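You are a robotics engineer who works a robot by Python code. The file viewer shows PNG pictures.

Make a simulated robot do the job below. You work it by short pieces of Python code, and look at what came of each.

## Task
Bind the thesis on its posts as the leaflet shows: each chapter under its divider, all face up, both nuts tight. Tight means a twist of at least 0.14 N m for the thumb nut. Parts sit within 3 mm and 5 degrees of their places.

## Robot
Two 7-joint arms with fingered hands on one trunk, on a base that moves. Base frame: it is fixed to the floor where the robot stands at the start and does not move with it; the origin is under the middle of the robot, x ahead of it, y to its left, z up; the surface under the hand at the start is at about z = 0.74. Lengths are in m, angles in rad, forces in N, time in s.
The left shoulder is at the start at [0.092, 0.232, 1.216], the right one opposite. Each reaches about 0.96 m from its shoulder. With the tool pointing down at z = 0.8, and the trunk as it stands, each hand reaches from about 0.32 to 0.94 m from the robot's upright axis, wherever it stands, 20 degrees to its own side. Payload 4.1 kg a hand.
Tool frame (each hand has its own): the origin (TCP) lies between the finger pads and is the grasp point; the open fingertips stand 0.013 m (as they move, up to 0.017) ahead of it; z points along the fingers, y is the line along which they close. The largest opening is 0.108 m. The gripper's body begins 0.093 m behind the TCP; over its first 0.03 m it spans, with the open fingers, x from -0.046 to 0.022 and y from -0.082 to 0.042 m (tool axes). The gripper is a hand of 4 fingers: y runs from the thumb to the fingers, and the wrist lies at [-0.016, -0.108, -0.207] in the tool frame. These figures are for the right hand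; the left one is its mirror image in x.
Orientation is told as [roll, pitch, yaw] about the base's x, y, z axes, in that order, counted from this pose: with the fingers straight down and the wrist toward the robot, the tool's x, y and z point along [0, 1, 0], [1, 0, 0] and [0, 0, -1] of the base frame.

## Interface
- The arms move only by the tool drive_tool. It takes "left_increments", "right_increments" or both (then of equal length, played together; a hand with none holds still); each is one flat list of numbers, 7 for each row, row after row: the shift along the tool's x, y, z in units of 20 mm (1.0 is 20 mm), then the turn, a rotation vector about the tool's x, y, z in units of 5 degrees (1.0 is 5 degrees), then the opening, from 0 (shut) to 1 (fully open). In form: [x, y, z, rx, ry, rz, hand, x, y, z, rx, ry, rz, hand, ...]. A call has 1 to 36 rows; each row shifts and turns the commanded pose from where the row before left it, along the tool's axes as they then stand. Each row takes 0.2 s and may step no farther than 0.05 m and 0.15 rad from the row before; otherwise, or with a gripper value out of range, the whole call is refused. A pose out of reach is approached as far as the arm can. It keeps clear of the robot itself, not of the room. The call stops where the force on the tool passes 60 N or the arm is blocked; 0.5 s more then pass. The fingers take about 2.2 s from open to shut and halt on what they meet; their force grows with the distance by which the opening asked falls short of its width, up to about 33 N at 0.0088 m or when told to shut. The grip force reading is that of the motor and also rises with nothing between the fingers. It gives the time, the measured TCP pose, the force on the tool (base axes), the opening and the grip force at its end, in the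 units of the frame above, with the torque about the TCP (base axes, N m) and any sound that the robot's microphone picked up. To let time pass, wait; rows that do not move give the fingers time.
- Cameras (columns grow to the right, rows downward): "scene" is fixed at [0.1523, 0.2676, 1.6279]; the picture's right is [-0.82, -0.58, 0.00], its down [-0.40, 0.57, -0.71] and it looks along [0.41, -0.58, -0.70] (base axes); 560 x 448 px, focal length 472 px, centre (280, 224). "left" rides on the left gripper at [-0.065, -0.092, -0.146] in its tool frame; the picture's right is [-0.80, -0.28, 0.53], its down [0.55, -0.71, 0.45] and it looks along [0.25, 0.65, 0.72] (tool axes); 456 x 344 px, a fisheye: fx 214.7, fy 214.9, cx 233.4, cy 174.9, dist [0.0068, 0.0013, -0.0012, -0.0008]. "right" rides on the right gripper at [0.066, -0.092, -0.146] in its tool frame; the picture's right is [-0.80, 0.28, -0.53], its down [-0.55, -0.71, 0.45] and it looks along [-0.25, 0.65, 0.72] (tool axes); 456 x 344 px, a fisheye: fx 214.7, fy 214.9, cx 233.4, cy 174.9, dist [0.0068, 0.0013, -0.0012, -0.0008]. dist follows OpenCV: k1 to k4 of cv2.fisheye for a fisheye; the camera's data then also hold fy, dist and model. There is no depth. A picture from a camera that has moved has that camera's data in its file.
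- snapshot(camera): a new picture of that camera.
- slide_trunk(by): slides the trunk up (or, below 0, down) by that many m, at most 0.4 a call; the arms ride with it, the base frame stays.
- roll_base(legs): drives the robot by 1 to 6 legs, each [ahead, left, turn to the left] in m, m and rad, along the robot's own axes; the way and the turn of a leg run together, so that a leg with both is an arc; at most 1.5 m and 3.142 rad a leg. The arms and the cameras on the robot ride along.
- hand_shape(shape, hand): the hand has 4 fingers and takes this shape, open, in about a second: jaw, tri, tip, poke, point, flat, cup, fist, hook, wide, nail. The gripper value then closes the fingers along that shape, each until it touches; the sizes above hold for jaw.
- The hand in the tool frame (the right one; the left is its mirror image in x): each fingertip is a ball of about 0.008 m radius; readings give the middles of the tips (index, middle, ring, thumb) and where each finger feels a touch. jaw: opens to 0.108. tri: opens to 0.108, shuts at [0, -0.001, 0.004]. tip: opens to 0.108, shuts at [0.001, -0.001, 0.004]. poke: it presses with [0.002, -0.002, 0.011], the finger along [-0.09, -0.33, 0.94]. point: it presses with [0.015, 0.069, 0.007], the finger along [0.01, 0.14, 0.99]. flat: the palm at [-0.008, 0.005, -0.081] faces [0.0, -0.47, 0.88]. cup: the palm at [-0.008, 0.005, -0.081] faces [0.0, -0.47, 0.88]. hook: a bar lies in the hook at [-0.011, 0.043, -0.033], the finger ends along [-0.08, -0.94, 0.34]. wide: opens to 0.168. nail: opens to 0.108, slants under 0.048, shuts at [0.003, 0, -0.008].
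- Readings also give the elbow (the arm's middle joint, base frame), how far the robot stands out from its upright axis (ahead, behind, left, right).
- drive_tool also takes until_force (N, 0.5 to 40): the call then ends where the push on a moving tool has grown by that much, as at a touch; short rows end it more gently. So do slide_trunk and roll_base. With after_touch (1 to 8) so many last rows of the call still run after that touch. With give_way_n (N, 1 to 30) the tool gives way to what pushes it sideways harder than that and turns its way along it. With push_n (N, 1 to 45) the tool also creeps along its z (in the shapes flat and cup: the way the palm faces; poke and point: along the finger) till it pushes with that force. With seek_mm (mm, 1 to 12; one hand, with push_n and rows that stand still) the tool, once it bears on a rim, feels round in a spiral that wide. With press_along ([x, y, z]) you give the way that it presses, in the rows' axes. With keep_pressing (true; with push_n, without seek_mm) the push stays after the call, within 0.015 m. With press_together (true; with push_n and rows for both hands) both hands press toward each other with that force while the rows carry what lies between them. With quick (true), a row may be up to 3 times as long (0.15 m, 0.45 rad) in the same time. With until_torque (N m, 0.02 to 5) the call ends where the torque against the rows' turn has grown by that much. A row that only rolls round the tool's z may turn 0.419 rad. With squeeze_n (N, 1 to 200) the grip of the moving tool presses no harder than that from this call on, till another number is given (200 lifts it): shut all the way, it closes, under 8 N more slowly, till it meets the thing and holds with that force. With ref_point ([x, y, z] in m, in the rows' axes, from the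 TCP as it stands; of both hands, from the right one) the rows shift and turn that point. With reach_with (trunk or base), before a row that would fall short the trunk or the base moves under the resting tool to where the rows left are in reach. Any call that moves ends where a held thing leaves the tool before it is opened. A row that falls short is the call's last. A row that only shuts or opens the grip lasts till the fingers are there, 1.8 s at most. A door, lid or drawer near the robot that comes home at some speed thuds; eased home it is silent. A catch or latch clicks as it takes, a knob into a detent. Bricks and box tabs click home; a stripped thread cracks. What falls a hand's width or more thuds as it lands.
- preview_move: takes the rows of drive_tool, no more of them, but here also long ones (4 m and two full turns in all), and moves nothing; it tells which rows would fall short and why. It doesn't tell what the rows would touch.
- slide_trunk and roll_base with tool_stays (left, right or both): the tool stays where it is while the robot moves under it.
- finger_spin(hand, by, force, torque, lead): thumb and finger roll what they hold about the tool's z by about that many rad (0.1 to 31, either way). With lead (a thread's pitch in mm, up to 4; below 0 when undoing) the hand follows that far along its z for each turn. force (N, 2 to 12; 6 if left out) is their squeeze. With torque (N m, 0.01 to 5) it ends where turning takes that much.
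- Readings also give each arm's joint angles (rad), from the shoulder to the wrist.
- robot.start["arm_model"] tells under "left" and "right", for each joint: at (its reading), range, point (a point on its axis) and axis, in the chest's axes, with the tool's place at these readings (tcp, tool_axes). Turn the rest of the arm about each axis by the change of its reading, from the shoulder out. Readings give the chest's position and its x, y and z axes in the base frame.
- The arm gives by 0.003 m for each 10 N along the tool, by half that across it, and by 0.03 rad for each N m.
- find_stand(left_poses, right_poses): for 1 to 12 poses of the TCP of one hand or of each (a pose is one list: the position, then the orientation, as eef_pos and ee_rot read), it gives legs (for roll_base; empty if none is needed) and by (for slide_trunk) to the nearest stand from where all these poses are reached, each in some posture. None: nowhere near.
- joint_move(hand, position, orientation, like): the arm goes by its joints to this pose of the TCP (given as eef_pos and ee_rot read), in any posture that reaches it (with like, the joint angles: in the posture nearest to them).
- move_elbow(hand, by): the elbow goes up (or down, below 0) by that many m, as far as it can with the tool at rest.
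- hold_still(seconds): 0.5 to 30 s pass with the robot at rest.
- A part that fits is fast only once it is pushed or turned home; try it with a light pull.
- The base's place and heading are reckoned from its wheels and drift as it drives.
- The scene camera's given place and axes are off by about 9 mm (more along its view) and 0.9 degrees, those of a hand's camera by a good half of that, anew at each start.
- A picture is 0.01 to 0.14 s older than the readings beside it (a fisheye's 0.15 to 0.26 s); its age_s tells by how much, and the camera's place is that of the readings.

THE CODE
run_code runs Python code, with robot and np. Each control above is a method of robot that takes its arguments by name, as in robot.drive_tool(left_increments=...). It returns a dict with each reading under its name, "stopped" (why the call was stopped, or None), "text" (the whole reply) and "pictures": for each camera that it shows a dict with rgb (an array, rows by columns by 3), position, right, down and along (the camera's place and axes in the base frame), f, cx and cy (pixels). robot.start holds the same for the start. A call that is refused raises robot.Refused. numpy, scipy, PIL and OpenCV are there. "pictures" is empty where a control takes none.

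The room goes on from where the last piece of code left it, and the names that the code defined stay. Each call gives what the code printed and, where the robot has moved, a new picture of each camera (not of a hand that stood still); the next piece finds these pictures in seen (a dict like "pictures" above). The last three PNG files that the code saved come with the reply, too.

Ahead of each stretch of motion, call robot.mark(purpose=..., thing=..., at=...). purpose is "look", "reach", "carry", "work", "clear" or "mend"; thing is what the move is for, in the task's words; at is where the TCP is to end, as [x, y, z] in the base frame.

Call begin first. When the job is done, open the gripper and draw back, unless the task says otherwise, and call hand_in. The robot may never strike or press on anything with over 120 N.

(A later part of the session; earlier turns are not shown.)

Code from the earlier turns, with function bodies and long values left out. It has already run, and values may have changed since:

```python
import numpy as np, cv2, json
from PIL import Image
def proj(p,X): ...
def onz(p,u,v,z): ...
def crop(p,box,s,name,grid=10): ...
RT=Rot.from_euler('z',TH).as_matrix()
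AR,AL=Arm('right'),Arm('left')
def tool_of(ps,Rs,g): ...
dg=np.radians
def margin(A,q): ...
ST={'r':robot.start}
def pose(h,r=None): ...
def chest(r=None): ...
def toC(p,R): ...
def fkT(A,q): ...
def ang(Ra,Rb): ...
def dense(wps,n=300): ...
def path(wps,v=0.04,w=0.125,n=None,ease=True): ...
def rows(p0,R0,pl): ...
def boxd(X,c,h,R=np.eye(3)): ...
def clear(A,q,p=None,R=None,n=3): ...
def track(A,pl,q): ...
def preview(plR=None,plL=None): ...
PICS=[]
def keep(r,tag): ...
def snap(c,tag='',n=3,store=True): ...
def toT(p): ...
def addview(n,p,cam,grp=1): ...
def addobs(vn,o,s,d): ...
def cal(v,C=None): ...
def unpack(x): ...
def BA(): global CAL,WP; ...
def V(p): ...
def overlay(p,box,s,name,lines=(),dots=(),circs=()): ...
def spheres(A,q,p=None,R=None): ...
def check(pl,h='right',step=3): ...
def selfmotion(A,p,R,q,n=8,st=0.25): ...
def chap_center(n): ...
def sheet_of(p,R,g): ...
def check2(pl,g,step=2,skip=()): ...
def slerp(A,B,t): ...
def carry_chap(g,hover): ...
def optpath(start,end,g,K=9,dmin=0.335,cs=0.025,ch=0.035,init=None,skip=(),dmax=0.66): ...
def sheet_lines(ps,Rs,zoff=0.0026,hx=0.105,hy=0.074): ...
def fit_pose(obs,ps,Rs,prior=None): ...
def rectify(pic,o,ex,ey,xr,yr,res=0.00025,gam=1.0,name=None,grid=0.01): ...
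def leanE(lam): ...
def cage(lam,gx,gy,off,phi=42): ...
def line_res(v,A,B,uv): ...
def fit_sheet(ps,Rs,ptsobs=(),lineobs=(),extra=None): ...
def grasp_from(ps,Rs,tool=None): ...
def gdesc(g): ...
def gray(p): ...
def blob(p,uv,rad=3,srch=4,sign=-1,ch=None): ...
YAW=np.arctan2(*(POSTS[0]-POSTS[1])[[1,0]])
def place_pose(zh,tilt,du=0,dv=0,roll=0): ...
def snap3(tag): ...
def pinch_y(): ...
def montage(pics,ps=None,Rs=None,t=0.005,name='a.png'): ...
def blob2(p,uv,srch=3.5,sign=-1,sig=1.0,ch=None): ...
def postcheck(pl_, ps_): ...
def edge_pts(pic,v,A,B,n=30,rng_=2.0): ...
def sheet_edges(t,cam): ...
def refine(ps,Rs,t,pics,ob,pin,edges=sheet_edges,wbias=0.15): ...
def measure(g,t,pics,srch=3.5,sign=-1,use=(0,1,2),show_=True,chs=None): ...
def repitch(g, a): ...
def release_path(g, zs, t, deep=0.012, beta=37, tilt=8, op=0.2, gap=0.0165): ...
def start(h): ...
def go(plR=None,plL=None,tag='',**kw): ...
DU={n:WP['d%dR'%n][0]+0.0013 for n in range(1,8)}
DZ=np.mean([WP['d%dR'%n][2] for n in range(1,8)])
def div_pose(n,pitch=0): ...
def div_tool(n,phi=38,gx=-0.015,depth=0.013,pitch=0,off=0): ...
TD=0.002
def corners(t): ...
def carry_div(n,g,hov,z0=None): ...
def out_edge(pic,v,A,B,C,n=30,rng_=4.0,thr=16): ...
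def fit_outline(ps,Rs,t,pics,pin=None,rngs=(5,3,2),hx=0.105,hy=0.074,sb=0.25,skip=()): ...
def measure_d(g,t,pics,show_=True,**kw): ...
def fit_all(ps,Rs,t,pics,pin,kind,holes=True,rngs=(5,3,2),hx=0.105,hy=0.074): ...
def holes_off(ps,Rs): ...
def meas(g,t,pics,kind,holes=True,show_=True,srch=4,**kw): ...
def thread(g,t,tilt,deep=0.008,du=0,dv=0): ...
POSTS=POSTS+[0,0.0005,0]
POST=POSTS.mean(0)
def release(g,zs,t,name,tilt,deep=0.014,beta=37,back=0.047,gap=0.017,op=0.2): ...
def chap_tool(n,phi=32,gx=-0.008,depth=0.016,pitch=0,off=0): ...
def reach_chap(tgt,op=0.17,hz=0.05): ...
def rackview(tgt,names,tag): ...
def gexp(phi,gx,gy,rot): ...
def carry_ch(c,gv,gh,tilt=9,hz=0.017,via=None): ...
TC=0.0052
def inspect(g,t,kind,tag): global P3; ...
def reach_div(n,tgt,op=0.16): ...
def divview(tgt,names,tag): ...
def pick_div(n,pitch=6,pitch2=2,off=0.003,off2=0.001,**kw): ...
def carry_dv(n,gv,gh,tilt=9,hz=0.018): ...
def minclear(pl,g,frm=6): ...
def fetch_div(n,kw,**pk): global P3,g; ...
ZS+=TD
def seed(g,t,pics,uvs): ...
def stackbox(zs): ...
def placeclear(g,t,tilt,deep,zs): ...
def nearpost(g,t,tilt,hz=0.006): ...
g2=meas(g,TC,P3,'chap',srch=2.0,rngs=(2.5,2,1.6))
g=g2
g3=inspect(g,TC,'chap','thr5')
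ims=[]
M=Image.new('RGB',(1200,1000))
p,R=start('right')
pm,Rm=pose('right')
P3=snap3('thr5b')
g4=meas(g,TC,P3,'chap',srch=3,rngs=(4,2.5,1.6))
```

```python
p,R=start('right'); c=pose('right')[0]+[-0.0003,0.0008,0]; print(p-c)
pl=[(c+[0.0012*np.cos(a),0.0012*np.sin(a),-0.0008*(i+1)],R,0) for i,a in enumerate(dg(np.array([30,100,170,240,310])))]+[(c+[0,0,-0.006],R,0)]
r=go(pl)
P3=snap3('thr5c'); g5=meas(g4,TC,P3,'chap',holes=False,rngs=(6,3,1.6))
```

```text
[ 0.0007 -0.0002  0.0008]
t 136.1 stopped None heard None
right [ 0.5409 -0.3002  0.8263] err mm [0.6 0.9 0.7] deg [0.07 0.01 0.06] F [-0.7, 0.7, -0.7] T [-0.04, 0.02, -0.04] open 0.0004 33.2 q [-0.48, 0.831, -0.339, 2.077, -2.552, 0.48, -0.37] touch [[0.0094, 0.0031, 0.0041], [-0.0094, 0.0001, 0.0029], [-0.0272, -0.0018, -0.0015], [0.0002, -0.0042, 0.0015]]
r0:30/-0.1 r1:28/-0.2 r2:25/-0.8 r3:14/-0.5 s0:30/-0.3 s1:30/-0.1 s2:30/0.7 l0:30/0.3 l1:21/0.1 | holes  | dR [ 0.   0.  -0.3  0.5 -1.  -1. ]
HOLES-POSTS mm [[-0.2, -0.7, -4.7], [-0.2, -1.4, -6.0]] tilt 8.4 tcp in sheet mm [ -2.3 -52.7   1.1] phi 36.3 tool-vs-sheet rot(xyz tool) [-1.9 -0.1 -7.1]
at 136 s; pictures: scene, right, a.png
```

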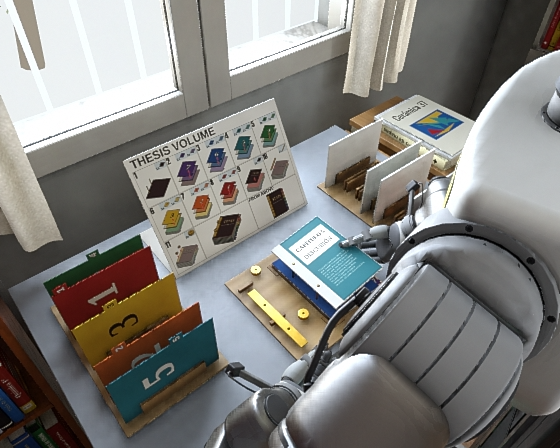

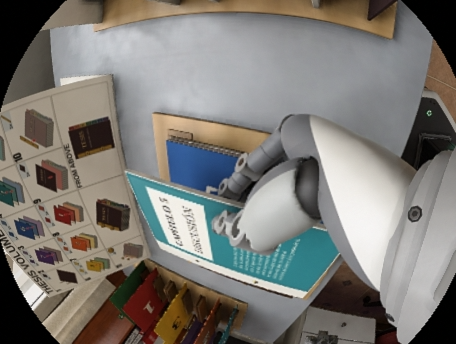

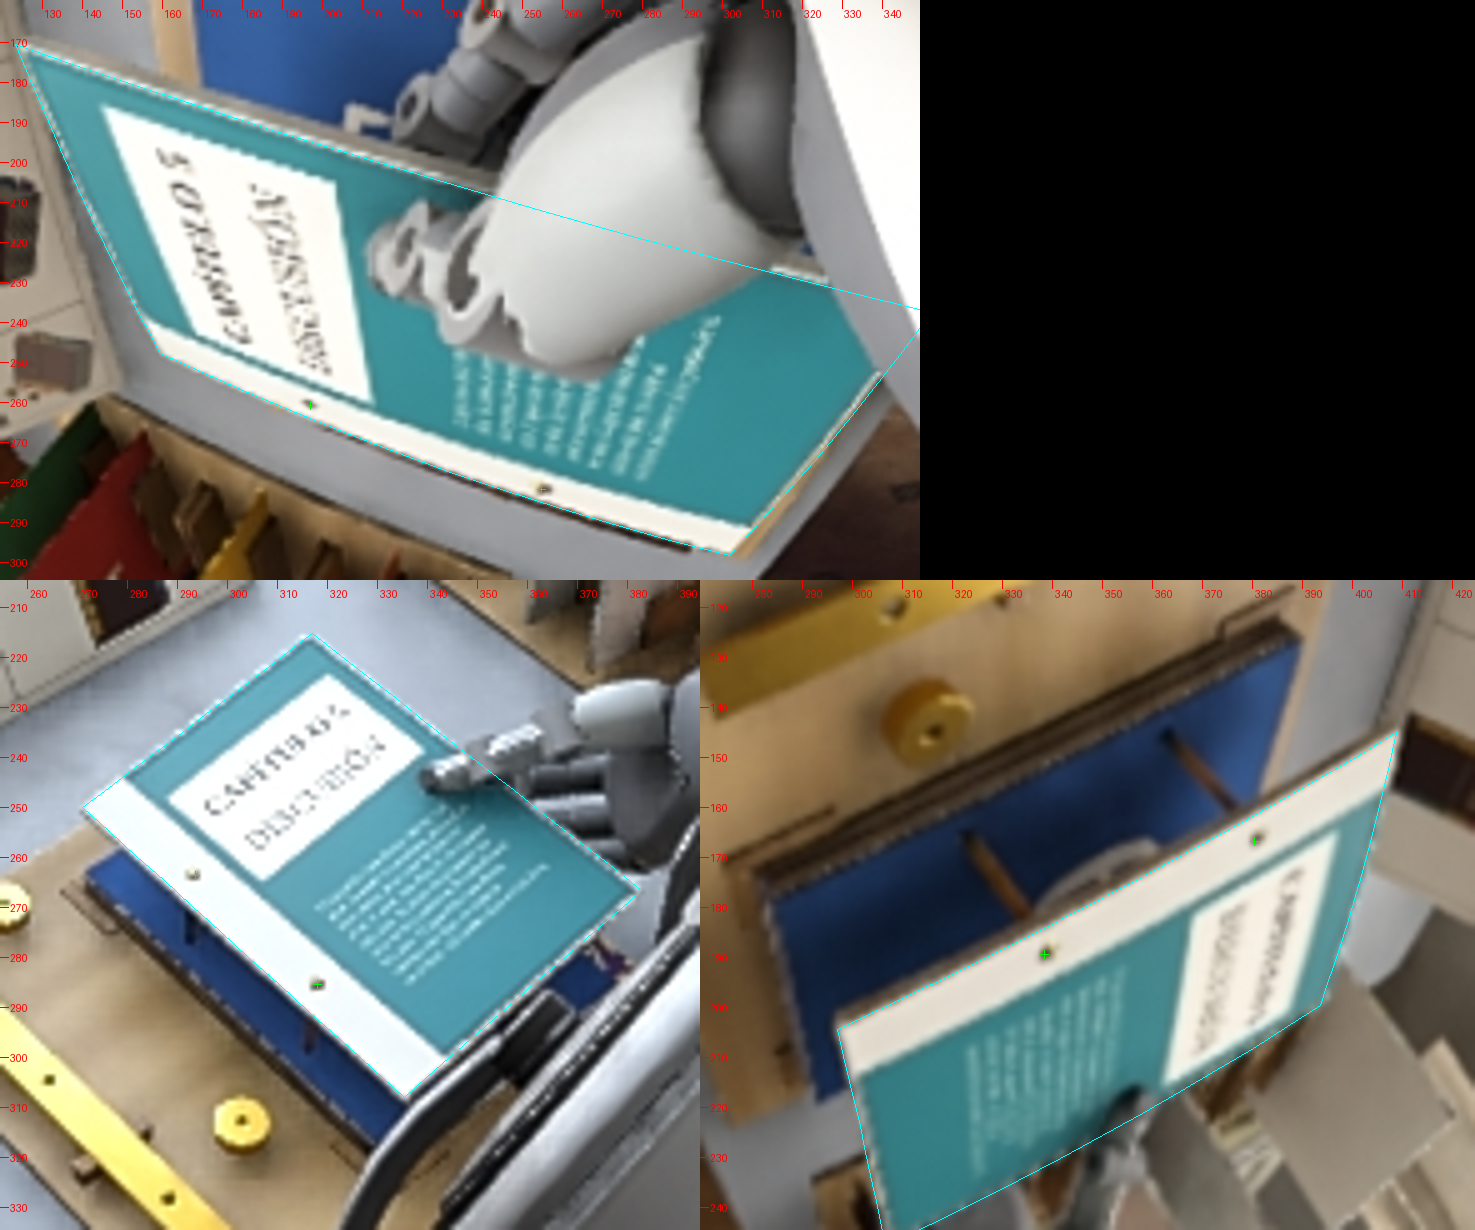

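```python
robot.mark(purpose='carry',thing='chapter 5',at=list(RT@np.array([0.54,-0.303,0.79])))
p,R=pose('right'); print(clear(AR,np.array(ST['r']['right_joint angles']),p,R,4))
r=release(g5,ZS,TC,'chapter 5',9,deep=0.014,back=0.042); ZS+=0.0045
P3=snap3('rel5'); montage(P3,*place_pose(ZS-TC/2,0),TC)
```

```text
[(0.02, 'fore3', 'crack'), (0.028, 'pipM', 'board'), (0.028, 'pipR', 'board'), (0.036, 'pipM', 'table')]
t 138.6 stopped None heard None
right [ 0.5488 -0.2968  0.7986] err mm [ 0.9 -0.4 -0.2] deg [0.06 0.17 0.14] F [-0.7, -0.2, -0.2] T [0.02, 0.01, 0.03] open 0.0221 0.1 q [-0.222, 0.737, -0.321, 2.121, -2.496, 1.326, -0.171] touch [None, None, [-0.0293, 0.0128, -0.0019], None]
t 140.1 stopped None heard None
right [ 0.5455 -0.3418  0.818 ] err mm [-2.4 -0.4 -0.8] deg [-0.07  0.1   0.07] F [0.0, 0.0, -0.2] T [-0.02, -0.01, -0.01] open 0.0224 0.1 q [-0.297, 0.85, -0.241, 2.15, -2.388, 1.267, -0.206] touch None
at 140 s; pictures: scene, right, a.png
```

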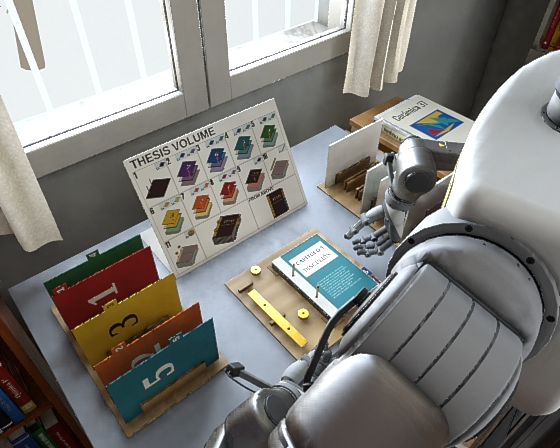

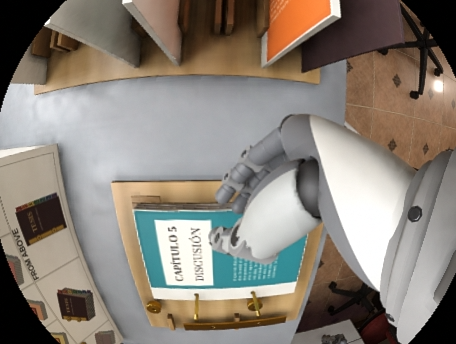

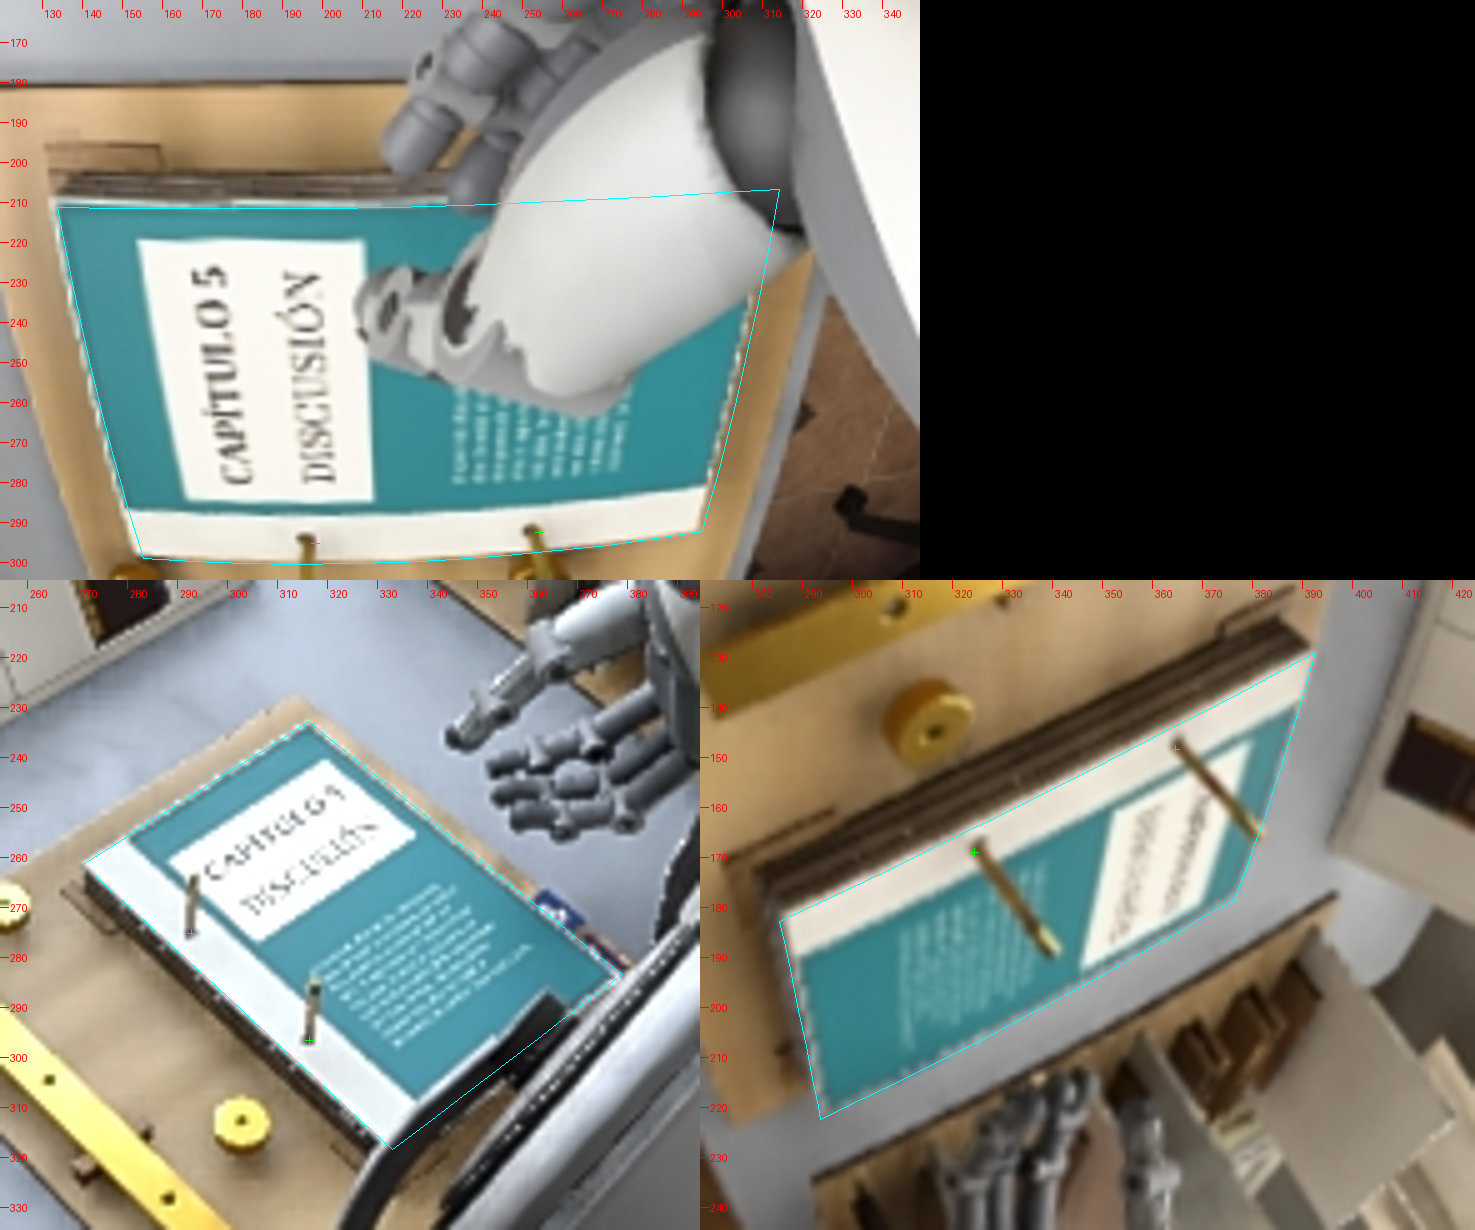

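```python
ZS=0.7692
for gx in (-0.03,-0.015,0.0):
    kw5=dict(phi=30,gx=gx,depth=0.012); t=div_tool(5,pitch=6,off=0.003,**kw5); pl=reach_div(5,t); print(gx,t[0]); minclear(pl,None,2)
    gh=gexp(kw5['phi']+0.8,kw5['gx'],-0.074+kw5['depth']+0.001,[-2,0,-9.3]); print(placeclear(gh,TD,9,0.014,ZS))
kw5=dict(phi=30,gx=-0.015,depth=0.012); t=div_tool(5,pitch=6,off=0.003,**kw5); pl=reach_div(5,t); check(pl,step=2); rr=preview(pl)
print(pose('left'),ST['r']['left_elbow'] if 'left_elbow' in ST['r'] else [k for k in ST['r']])
```

```text
-0.03 [0.5295 0.1342 0.8822]
rows 21 arm (0.024, 'pipR', 'drack') sheet None end q [ 1.26  0.14 -1.55  1.84 -2.85  1.59 -0.69] ikerr 0.0
([(0.007, 'pipR'), (0.0151, 'pipM')], [(0.019, 'fore3', 'crack'), (0.022, 'pipR', 'board')], array([-0.53,  0.85, -0.34,  2.05, -2.42,  0.44, -0.59]))
-0.015 [0.5297 0.1492 0.8822]
rows 21 arm (0.024, 'pipR', 'drack') sheet None end q [ 1.26  0.11 -1.54  1.79 -2.85  1.58 -0.71] ikerr 0.0
([(0.007, 'pipR'), (0.0151, 'pipM')], [(0.012, 'fore3', 'crack'), (0.022, 'pipR', 'board')], array([-0.5 ,  0.85, -0.34,  2.03, -2.39,  0.46, -0.6 ]))
0.0 [0.5299 0.1642 0.8822]
rows 21 arm (0.024, 'pipR', 'drack') sheet None end q [ 1.26  0.08 -1.52  1.74 -2.85  1.56 -0.73] ikerr 0.0
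([(0.007, 'pipR'), (0.0151, 'pipM')], [(0.008, 'fore3', 'crack'), (0.022, 'pipR', 'board')], array([-0.46,  0.85, -0.34,  2.01, -2.36,  0.47, -0.6 ]))
0 [ 0.5499 -0.336   0.8311] [-0.26  0.87 -0.26  2.17 -2.39  1.29 -0.2 ] 0.0 [(0.051, 'palm', 'crack'), (0.055, 'knI', 'crack')]
2 [ 0.5662 -0.3066  0.8741] [-0.11  0.92 -0.33  2.28 -2.44  1.4  -0.21] 0.0 [(0.082, 'knI', 'crack'), (0.088, 'palm', 'crack')]
4 [ 0.5815 -0.2701  0.9033] [ 0.06  0.93 -0.45  2.34 -2.52  1.49 -0.27] 0.0 [(0.098, 'wrist', 'torso'), (0.123, 'knI', 'crack')]
6 [ 0.5925 -0.2297  0.9246] [ 0.23  0.9  -0.58  2.37 -2.6   1.58 -0.35] 0.0 [(0.089, 'wrist', 'torso'), (0.114, 'elbow', 'crack')]
8 [ 0.5949 -0.1831  0.9399] [ 0.4   0.83 -0.73  2.38 -2.68  1.66 -0.44] 0.0 [(0.086, 'wrist', 'torso'), (0.115, 'elbow', 'crack')]
10 [ 0.5935 -0.1341  0.9524] [ 0.57  0.75 -0.88  2.36 -2.76  1.72 -0.54] 0.0 [(0.089, 'wrist', 'torso'), (0.111, 'thenar', 'lhand')]
12 [ 0.5905 -0.0826  0.9625] [ 0.73  0.67 -1.03  2.32 -2.82  1.74 -0.63] 0.0 [(0.092, 'wrist', 'torso'), (0.1, 'ring', 'lhand')]
14 [ 0.5857 -0.0247  0.9697] [ 0.89  0.56 -1.16  2.24 -2.86  1.73 -0.73] 0.0 [(0.096, 'wrist', 'torso'), (0.099, 'ring', 'lhand')]
16 [0.5743 0.048  0.9713] [ 1.08  0.41 -1.32  2.1  -2.85  1.69 -0.77] 0.0 [(0.084, 'pipI', 'drack'), (0.084, 'pipM', 'drack')]
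18 [0.5357 0.1178 0.9587] [ 1.22  0.21 -1.45  1.94 -2.85  1.66 -0.77] 0.0 [(0.047, 'thenar', 'lhand'), (0.055, 'pipR', 'drack')]
20 [0.5297 0.1492 0.9272] [ 1.26  0.11 -1.54  1.79 -2.85  1.58 -0.71] 0.0 [(0.024, 'pipR', 'drack'), (0.031, 'ring', 'lhand')]
every row is in reach
right fingertips at the last pose, as now bent (base frame): [[0.573, 0.015, 0.93], [0.569, -0.001, 0.921], [0.566, -0.018, 0.917], [0.534, 0.016, 0.923]]
(array([ 0.3719, -0.0696,  0.8449]), array([[-0.9692, -0.0026,  0.2463],
       [-0.2463, -0.001 , -0.9692],
       [ 0.0028, -1.    ,  0.0003]])) [0.2601, 0.3396, 1.0888]
at 140 s; pictures: scene
```

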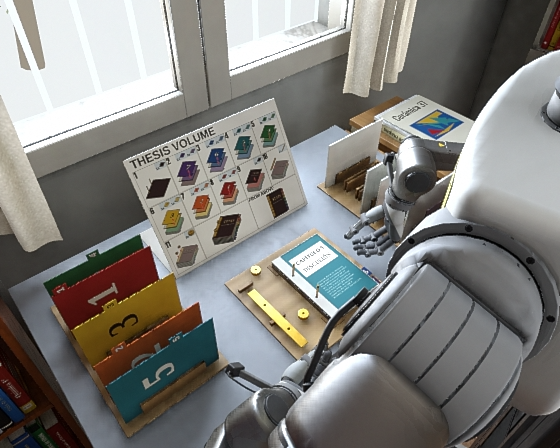

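```python
def armdist(pl):
    SL=spheres(AL,np.array(ST['r']['left_joint angles']),*pose('left')); out=[]
    for (q,e),(p,R,o) in zip(track(AR,pl,ST['r']['right_joint angles']),pl):
        S=spheres(AR,q,p,R); out.append(min((round(float(np.linalg.norm(c-c2)-r-r2),3),k,k2) for k,(c,r) in S.items() for k2,(c2,r2) in SL.items()))
    return min(out)
kw5=dict(phi=30,gx=-0.03,depth=0.012); t=div_tool(5,pitch=6,off=0.003,**kw5); pl=reach_div(5,t)
d=armdist(pl+[(*t,0.16)]*2); print(d)
if d[0]>0.03:
    robot.mark(purpose='reach',thing='divider 5',at=list(RT@t[0]))
    r=go(pl); divview(t,[5,2,3],'hd5')
```

```text
(0.031, 'ring', 'cam')
t 145.4 stopped None heard None
right [0.5316 0.1332 0.9275] err mm [ 2.  -1.   0.3] deg [ 0.03  0.16 -0.19] F [0.4, -0.9, 1.1] T [0.0, 0.0, 0.0] open 0.0169 0.0 q [1.405, 0.108, -1.67, 1.834, -2.754, 1.553, -0.52] touch None
at 145 s; pictures: scene, right, left, b.png
```

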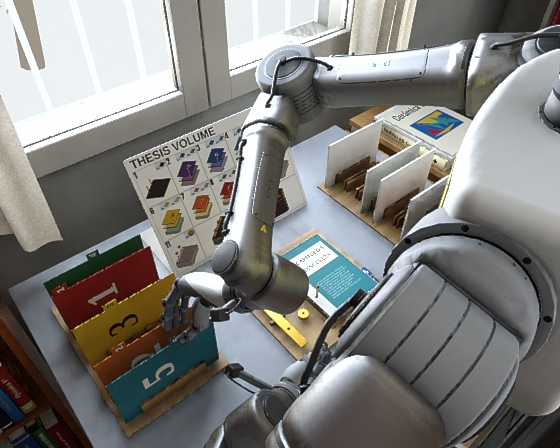

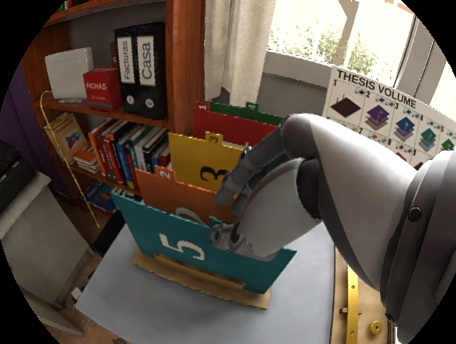

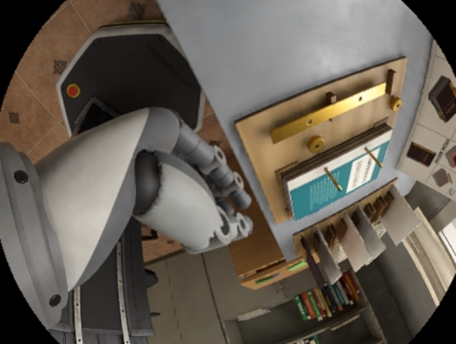

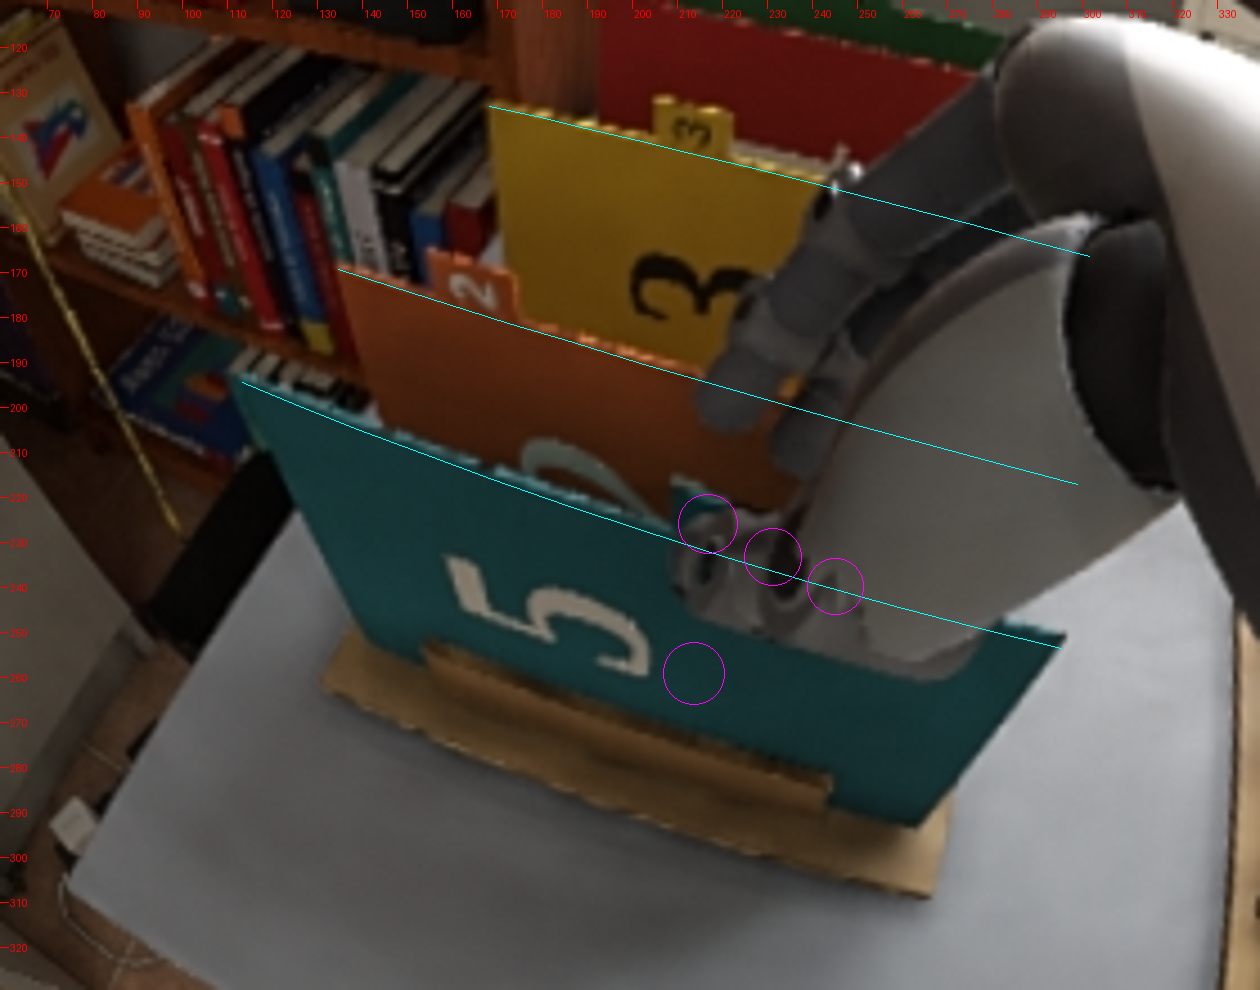

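```python
Rd=PICS[-1]; v=V(Rd)
def edge_u(Rd,u0,vs,z,sign=None,rng=0.006):
    v=V(Rd); out=[]
    for vv in vs:
        us=np.arange(u0-rng,u0+rng,0.0002); acc=0
        for dv in np.arange(-0.006,0.0061,0.001):
            uv=proj(v,np.c_[us,np.full_like(us,vv+dv),np.full_like(us,z)]).astype(np.float32)
            acc=acc+cv2.remap(Rd['f32'],uv[None,:,0],uv[None,:,1],cv2.INTER_CUBIC)[0]
        gmag=np.linalg.norm(np.gradient(acc,axis=0),axis=1); out.append(round(float(us[np.argmax(gmag)]),4))
    return out
print(edge_u(Rd,0.534,[0.066,0.165,0.18,0.2,0.22,0.25],DZ))
print(edge_u(Rd,0.580,[0.17,0.18,0.195,0.25,0.26],DZ))
for uv in [(148.4,204.6),(295.5,250),(190,219.3)]: print(onz(v,np.array(uv),DZ))
crop(Rd,(100,180,310,270),6,'a.png')
```

```text
[0.5352, 0.5368, 0.5346, 0.5372, 0.5374, 0.538]
[0.5814, 0.581, 0.5814, 0.585, 0.5818]
Traceback (most recent call last):
  File "code86", line 14, in <module>
    for uv in [(148.4,204.6),(295.5,250),(190,219.3)]: print(onz(v,np.array(uv),DZ))
                                                             ~~~^^^^^^^^^^^^^^^^^^^
TypeError: onz() missing 1 required positional argument: 'z'
at 145 s; pictures: none, as the robot has not moved
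```

```python
DU[5]=0.535
fetch_div(5,kw5)
```

```text
t 147.6 stopped None heard None
right [0.5316 0.1344 0.8819] err mm [-0.   0.1 -0.3] deg [ 0.03  0.16 -0.19] F [0.0, -1.3, -0.8] T [0.01, 0.02, 0.01] open 0.0169 0.0 q [1.339, 0.073, -1.738, 1.751, -2.824, 1.501, -0.496] touch None
t 148.9 stopped None heard None
right [0.5343 0.1338 0.8812] err mm [ 0.7 -0.4 -1. ] deg [-0.15 -0.23 -0.14] F [0.4, -0.4, 0.5] T [-0.06, -0.05, 0.04] open 0.0 33.0 q [1.337, 0.103, -1.712, 1.744, -2.775, 1.438, -0.515] touch [[0.0088, 0.0, 0.0041], [-0.0096, -0.0001, 0.0029], [-0.0281, 0.0001, 0.0011], [0.0012, -0.0018, 0.0037]]
[[0.0092, 0.0048, 0.0034], [-0.0106, 0.0047, 0.0033], [-0.0285, 0.0051, 0.0003], [0.0011, -0.0074, 0.0027]]
rows 27 arm (0.046, 'ring', 'crack') sheet (0.02, 'drack') end q [-0.38  1.11 -0.53  2.23 -2.83  0.47  0.08] ikerr 0.0
every row is in reach
right fingertips at the last pose, as now bent (base frame): [[0.43, -0.43, 0.848], [0.415, -0.418, 0.844], [0.401, -0.408, 0.84], [0.422, -0.423, 0.858]]
t 155.0 stopped None heard None
right [ 0.5132 -0.3084  0.8505] err mm [ 0.6 -1.4 -1.5] deg [-0.28 -0.04 -0.06] F [-0.1, -0.1, -1.1] T [-0.02, 0.03, 0.0] open 0.0 32.6 q [-0.417, 1.079, -0.487, 2.229, -2.779, 0.483, -0.007] touch [[0.009, 0.0011, 0.0041], [-0.0093, -0.0013, 0.0025], [-0.0265, -0.0033, -0.0006], [0.0017, -0.0022, 0.0029]]
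rs:30/0.0 rb:30/-0.0 rf:17/-0.1 rt:30/-0.3 ss:27/-0.2 sb:30/0.5 sf:27/-0.1 st:30/-0.4 ls:30/-1.4 lb:30/-0.3 lt:29/-0.1 | holes  | dR [ 0.  -0.2 -0.2 -0.1  1.1 -0.1]
HOLES-POSTS mm [[-0.8, -0.1, 18.0], [-0.8, -2.7, 15.5]] tilt 9.7 tcp in sheet mm [-32.  -60.1   0.3] phi 32.5 tool-vs-sheet rot(xyz tool) [-2.7 -0.2 -7.3]
rs:29/-0.6 rb:30/0.1 rf:18/0.1 rt:30/-1.1 ss:28/-0.0 sb:30/0.4 sf:29/-0.1 st:30/-0.3 ls:30/-1.2 lb:30/-0.4 lt:29/-0.0 | holes r[0.5, -0.4] r[0.7, -0.5] s[-0.2, -0.4] s[-0.3, -0.0] l[0.3, -0.3] l[-0.3, 0.4] | dR [ 0.5 -0.3  0.4 -0.9 -0.8  0.6]
HOLES-POSTS mm [[-1.1, -0.4, 18.2], [-1.1, -3.1, 15.7]] tilt 9.5 tcp in sheet mm [-31.7 -59.7   0.5] phi 32.5 tool-vs-sheet rot(xyz tool) [-2.8 -0.2 -7.4]
at 155 s; pictures: scene, right, left, a.png
```

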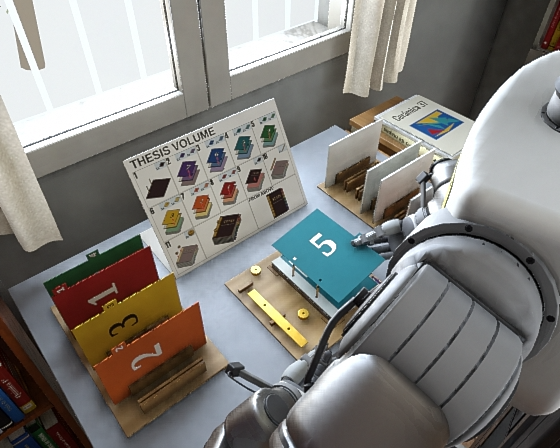

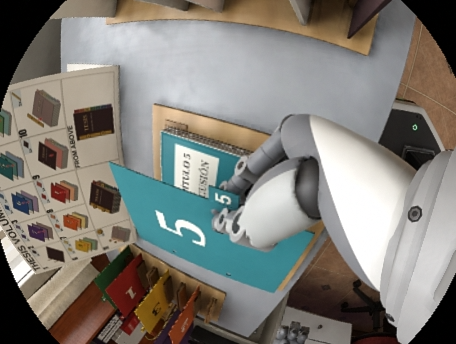

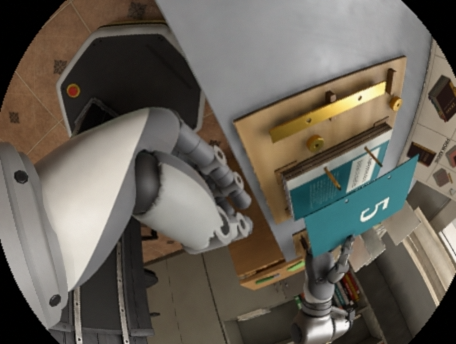

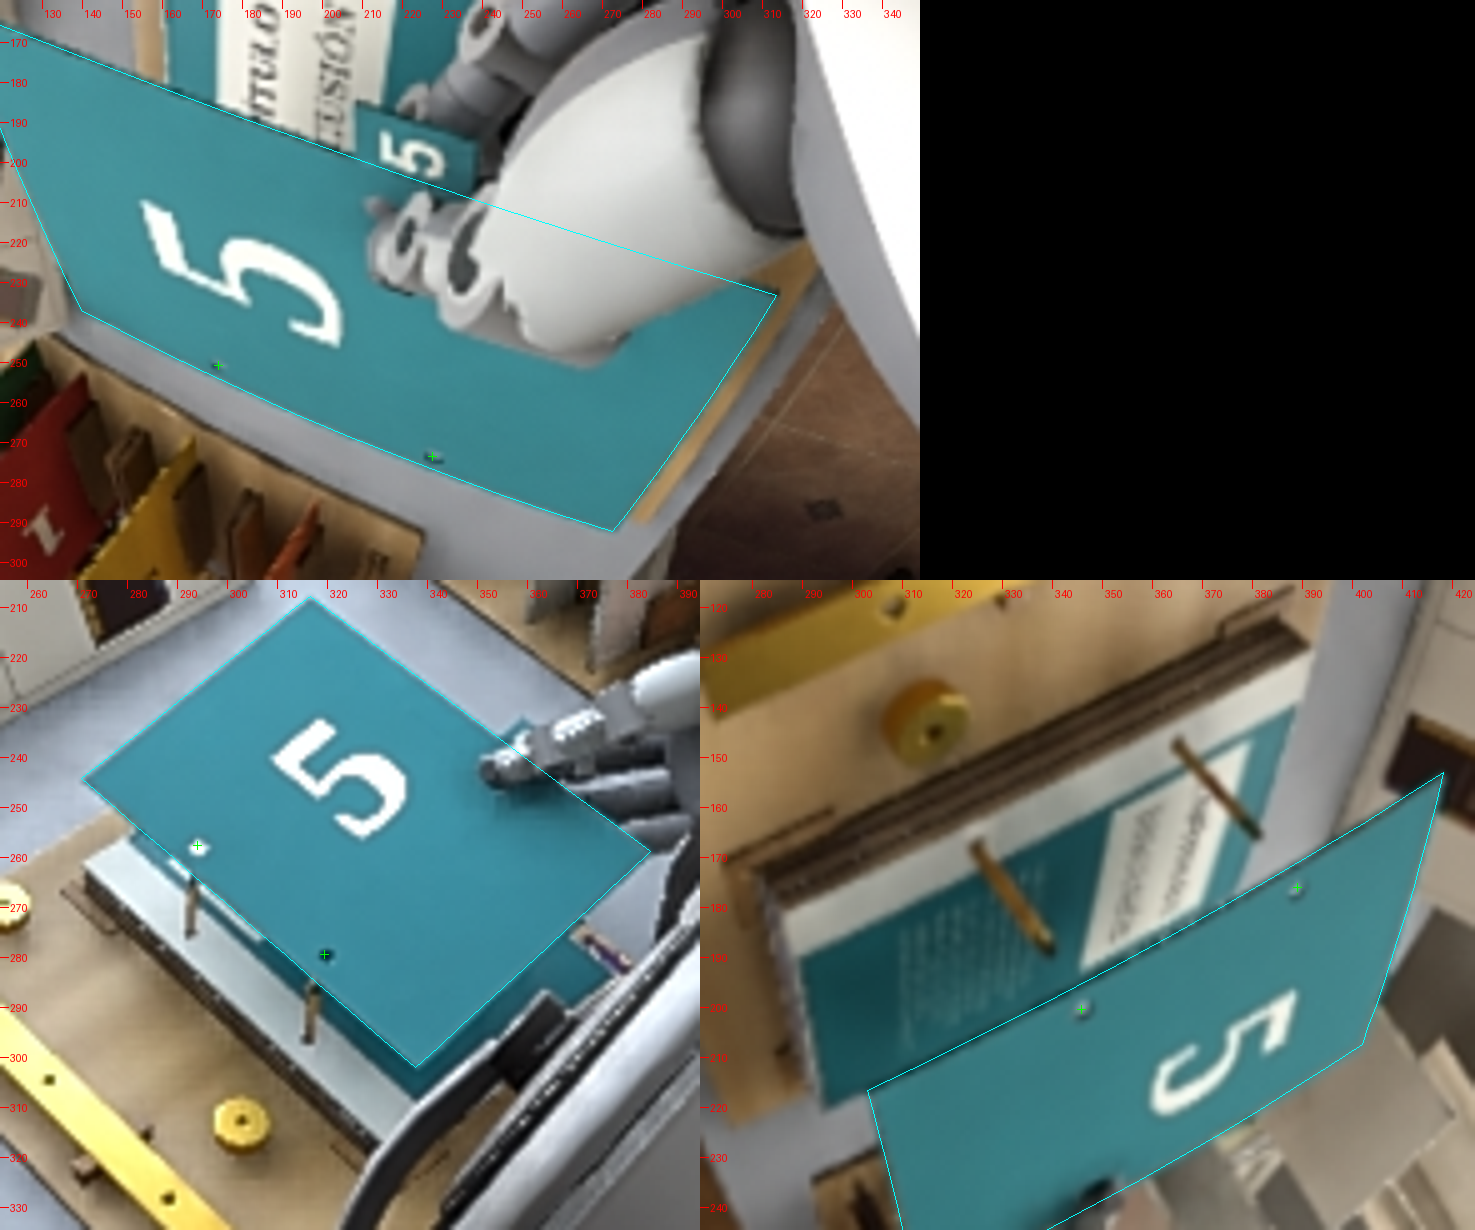

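```python
def thread2(g,t,tilt,deep=0.010,du=0,dv=-0.0003,rad=0.0011):
    z0=POST[2]+t/2; T=lambda z,a=0,b=0:(*tool_of(*place_pose(z,dg(tilt),du+a,dv+b),g),0)
    ps,Rs=sheet_of(*pose('right'),g); zn=(ps+Rs@[0,0.062,0])[2]
    pl=[T(z0+0.006)] if zn>z0+0.012 else []
    pl+=[T(z0+0.002),T(z0-0.001)]+[T(z0-0.0022-0.0009*i,rad*np.cos(a),rad*np.sin(a)) for i,a in enumerate(dg(np.array([45,135,225,315])))]+[T(z0-0.007),T(z0-deep)]
    return go(pl)
print(placeclear(g,TD,10,0.014,ZS))
r=thread2(g,TD,10); g2=inspect(g,TD,'plain','thd5')
```

```text
([(0.0093, 'pipR'), (0.0159, 'pipM')], [(0.026, 'pipR', 'board'), (0.027, 'pipM', 'board')], array([-0.43,  0.99, -0.47,  2.14, -2.72,  0.49, -0.11]))
t 158.1 stopped None heard None
right [ 0.5117 -0.3042  0.8275] err mm [0.8 1.6 1.1] deg [ 0.3  -0.1  -0.11] F [-0.6, -1.7, 0.3] T [0.0, 0.03, 0.02] open 0.0 32.7 q [-0.508, 0.897, -0.368, 2.135, -2.583, 0.504, -0.335] touch [[0.0089, 0.001, 0.0045], [-0.0096, -0.0011, 0.0036], [-0.0272, -0.003, -0.0009], [0.0009, -0.0026, 0.0031]]
rs:28/0.1 rb:30/-0.1 rf:17/-0.1 rt:30/-0.1 ss:30/-0.3 sb:30/0.3 sf:28/-0.1 st:30/0.0 ls:30/-1.3 lb:30/-0.1 lt:30/-0.2 | holes  | dR [ 0.5 -0.1 -0.1 -0.1  0.4  1.7]
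HOLES-POSTS mm [[0.7, -0.1, -8.8], [0.6, 0.1, -8.9]] tilt 9.8 tcp in sheet mm [-31.2 -58.7   2.1] phi 32.5 tool-vs-sheet rot(xyz tool) [-2.7 -0.2 -7.4]
at 158 s; pictures: scene, right, left, a.png
```

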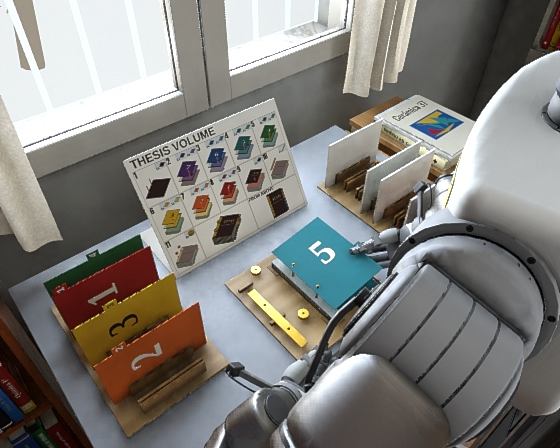

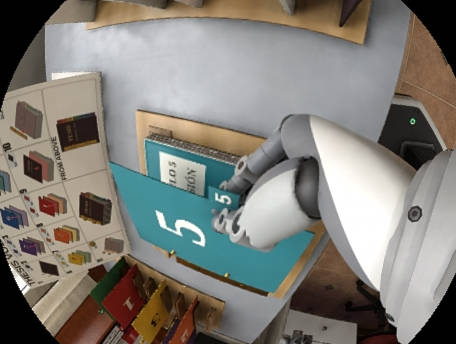

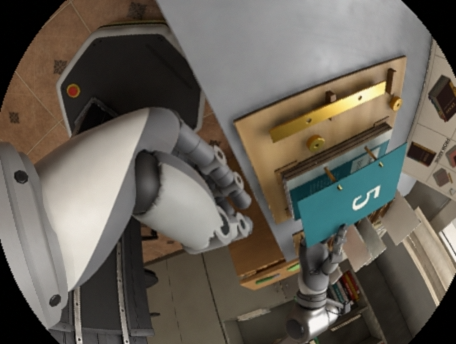

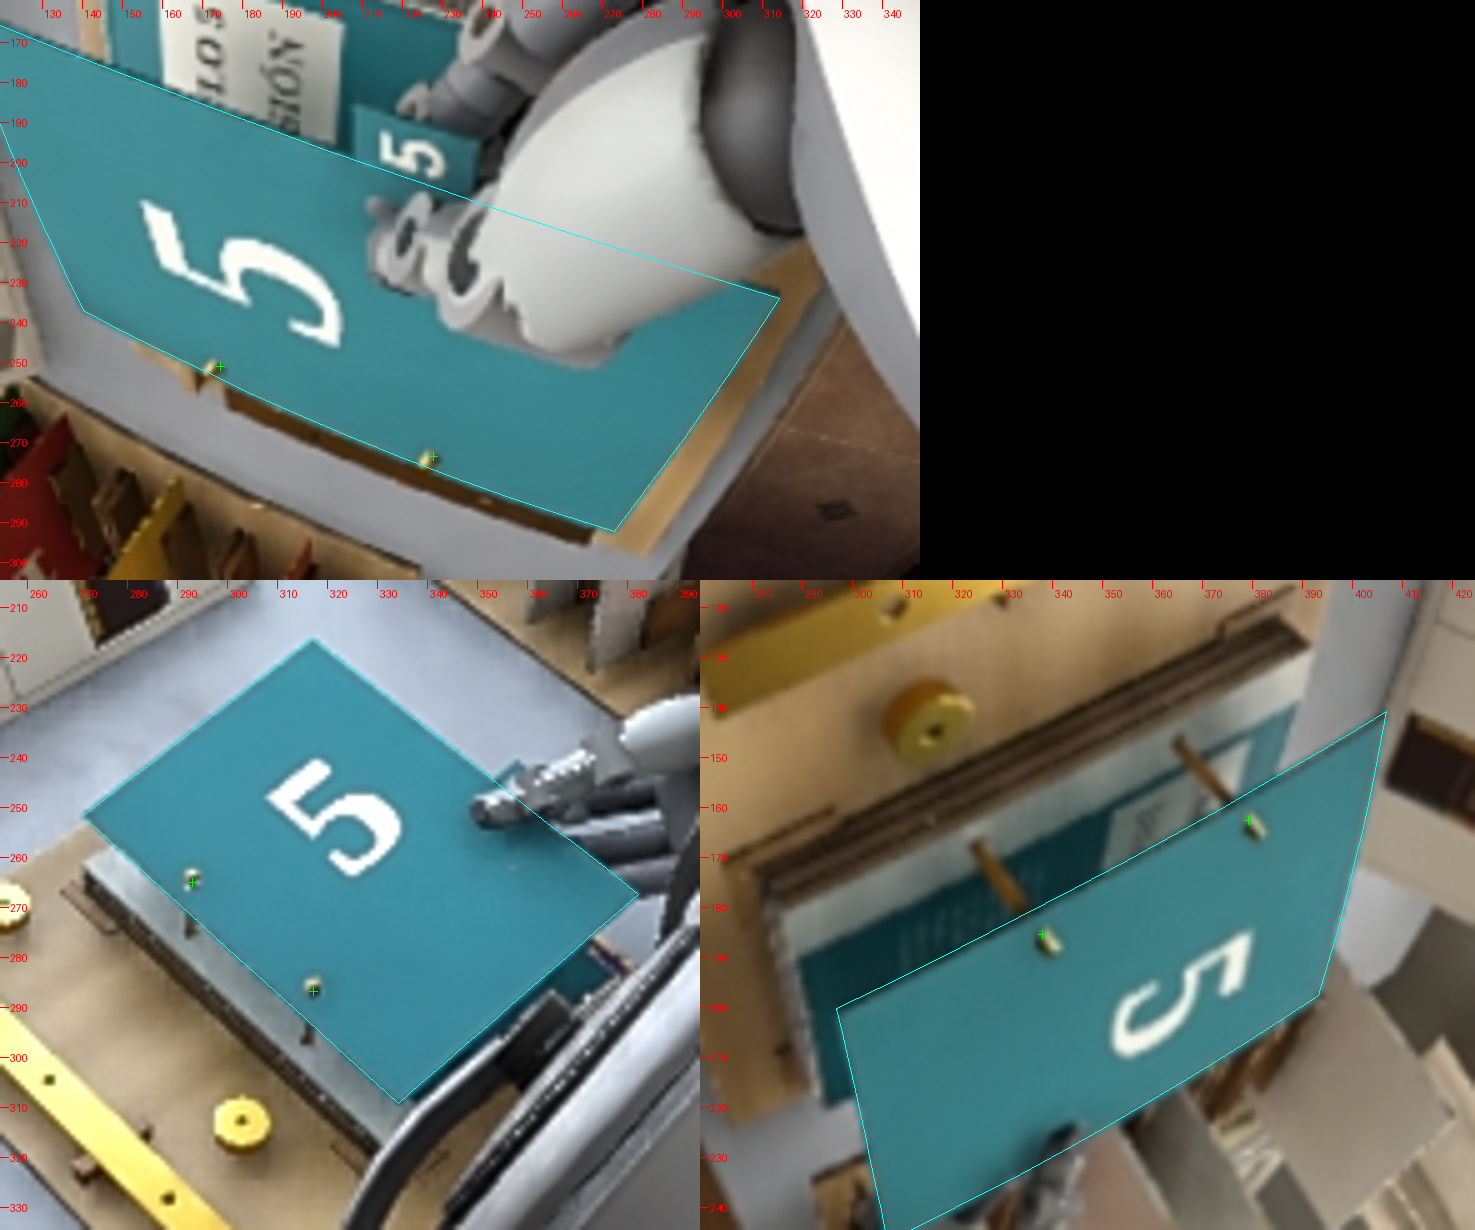

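```python
r=release(g,ZS,TD,'divider 5',10,deep=0.014,back=0.054); ZS+=0.0018
P3=snap3('reld5'); montage(P3,*place_pose(ZS-TD/2,0),TD)
p,R=pose('right'); print(clear(AR,np.array(ST['r']['right_joint angles']),p,R,3))
```

```text
t 160.6 stopped None heard None
right [ 0.5184 -0.299   0.8035] err mm [0.4 1.6 0.9] deg [ 0.03 -0.27  0.13] F [-0.4, -0.3, 0.0] T [-0.02, -0.03, 0.03] open 0.021 0.1 q [-0.262, 0.808, -0.368, 2.18, -2.491, 1.272, -0.169] touch None
t 162.1 stopped None heard None
right [ 0.5178 -0.3588  0.8227] err mm [-0.1 -1.2  0.1] deg [-0.03  0.06  0.16] F [-1.1, -0.4, 0.6] T [-0.01, 0.01, 0.03] open 0.021 0.1 q [-0.365, 0.955, -0.258, 2.187, -2.342, 1.173, -0.237] touch None
[(0.025, 'palm', 'crack'), (0.031, 'knI', 'crack'), (0.047, 'ring', 'crack')]
at 162 s; pictures: scene, right, left, a.png
```

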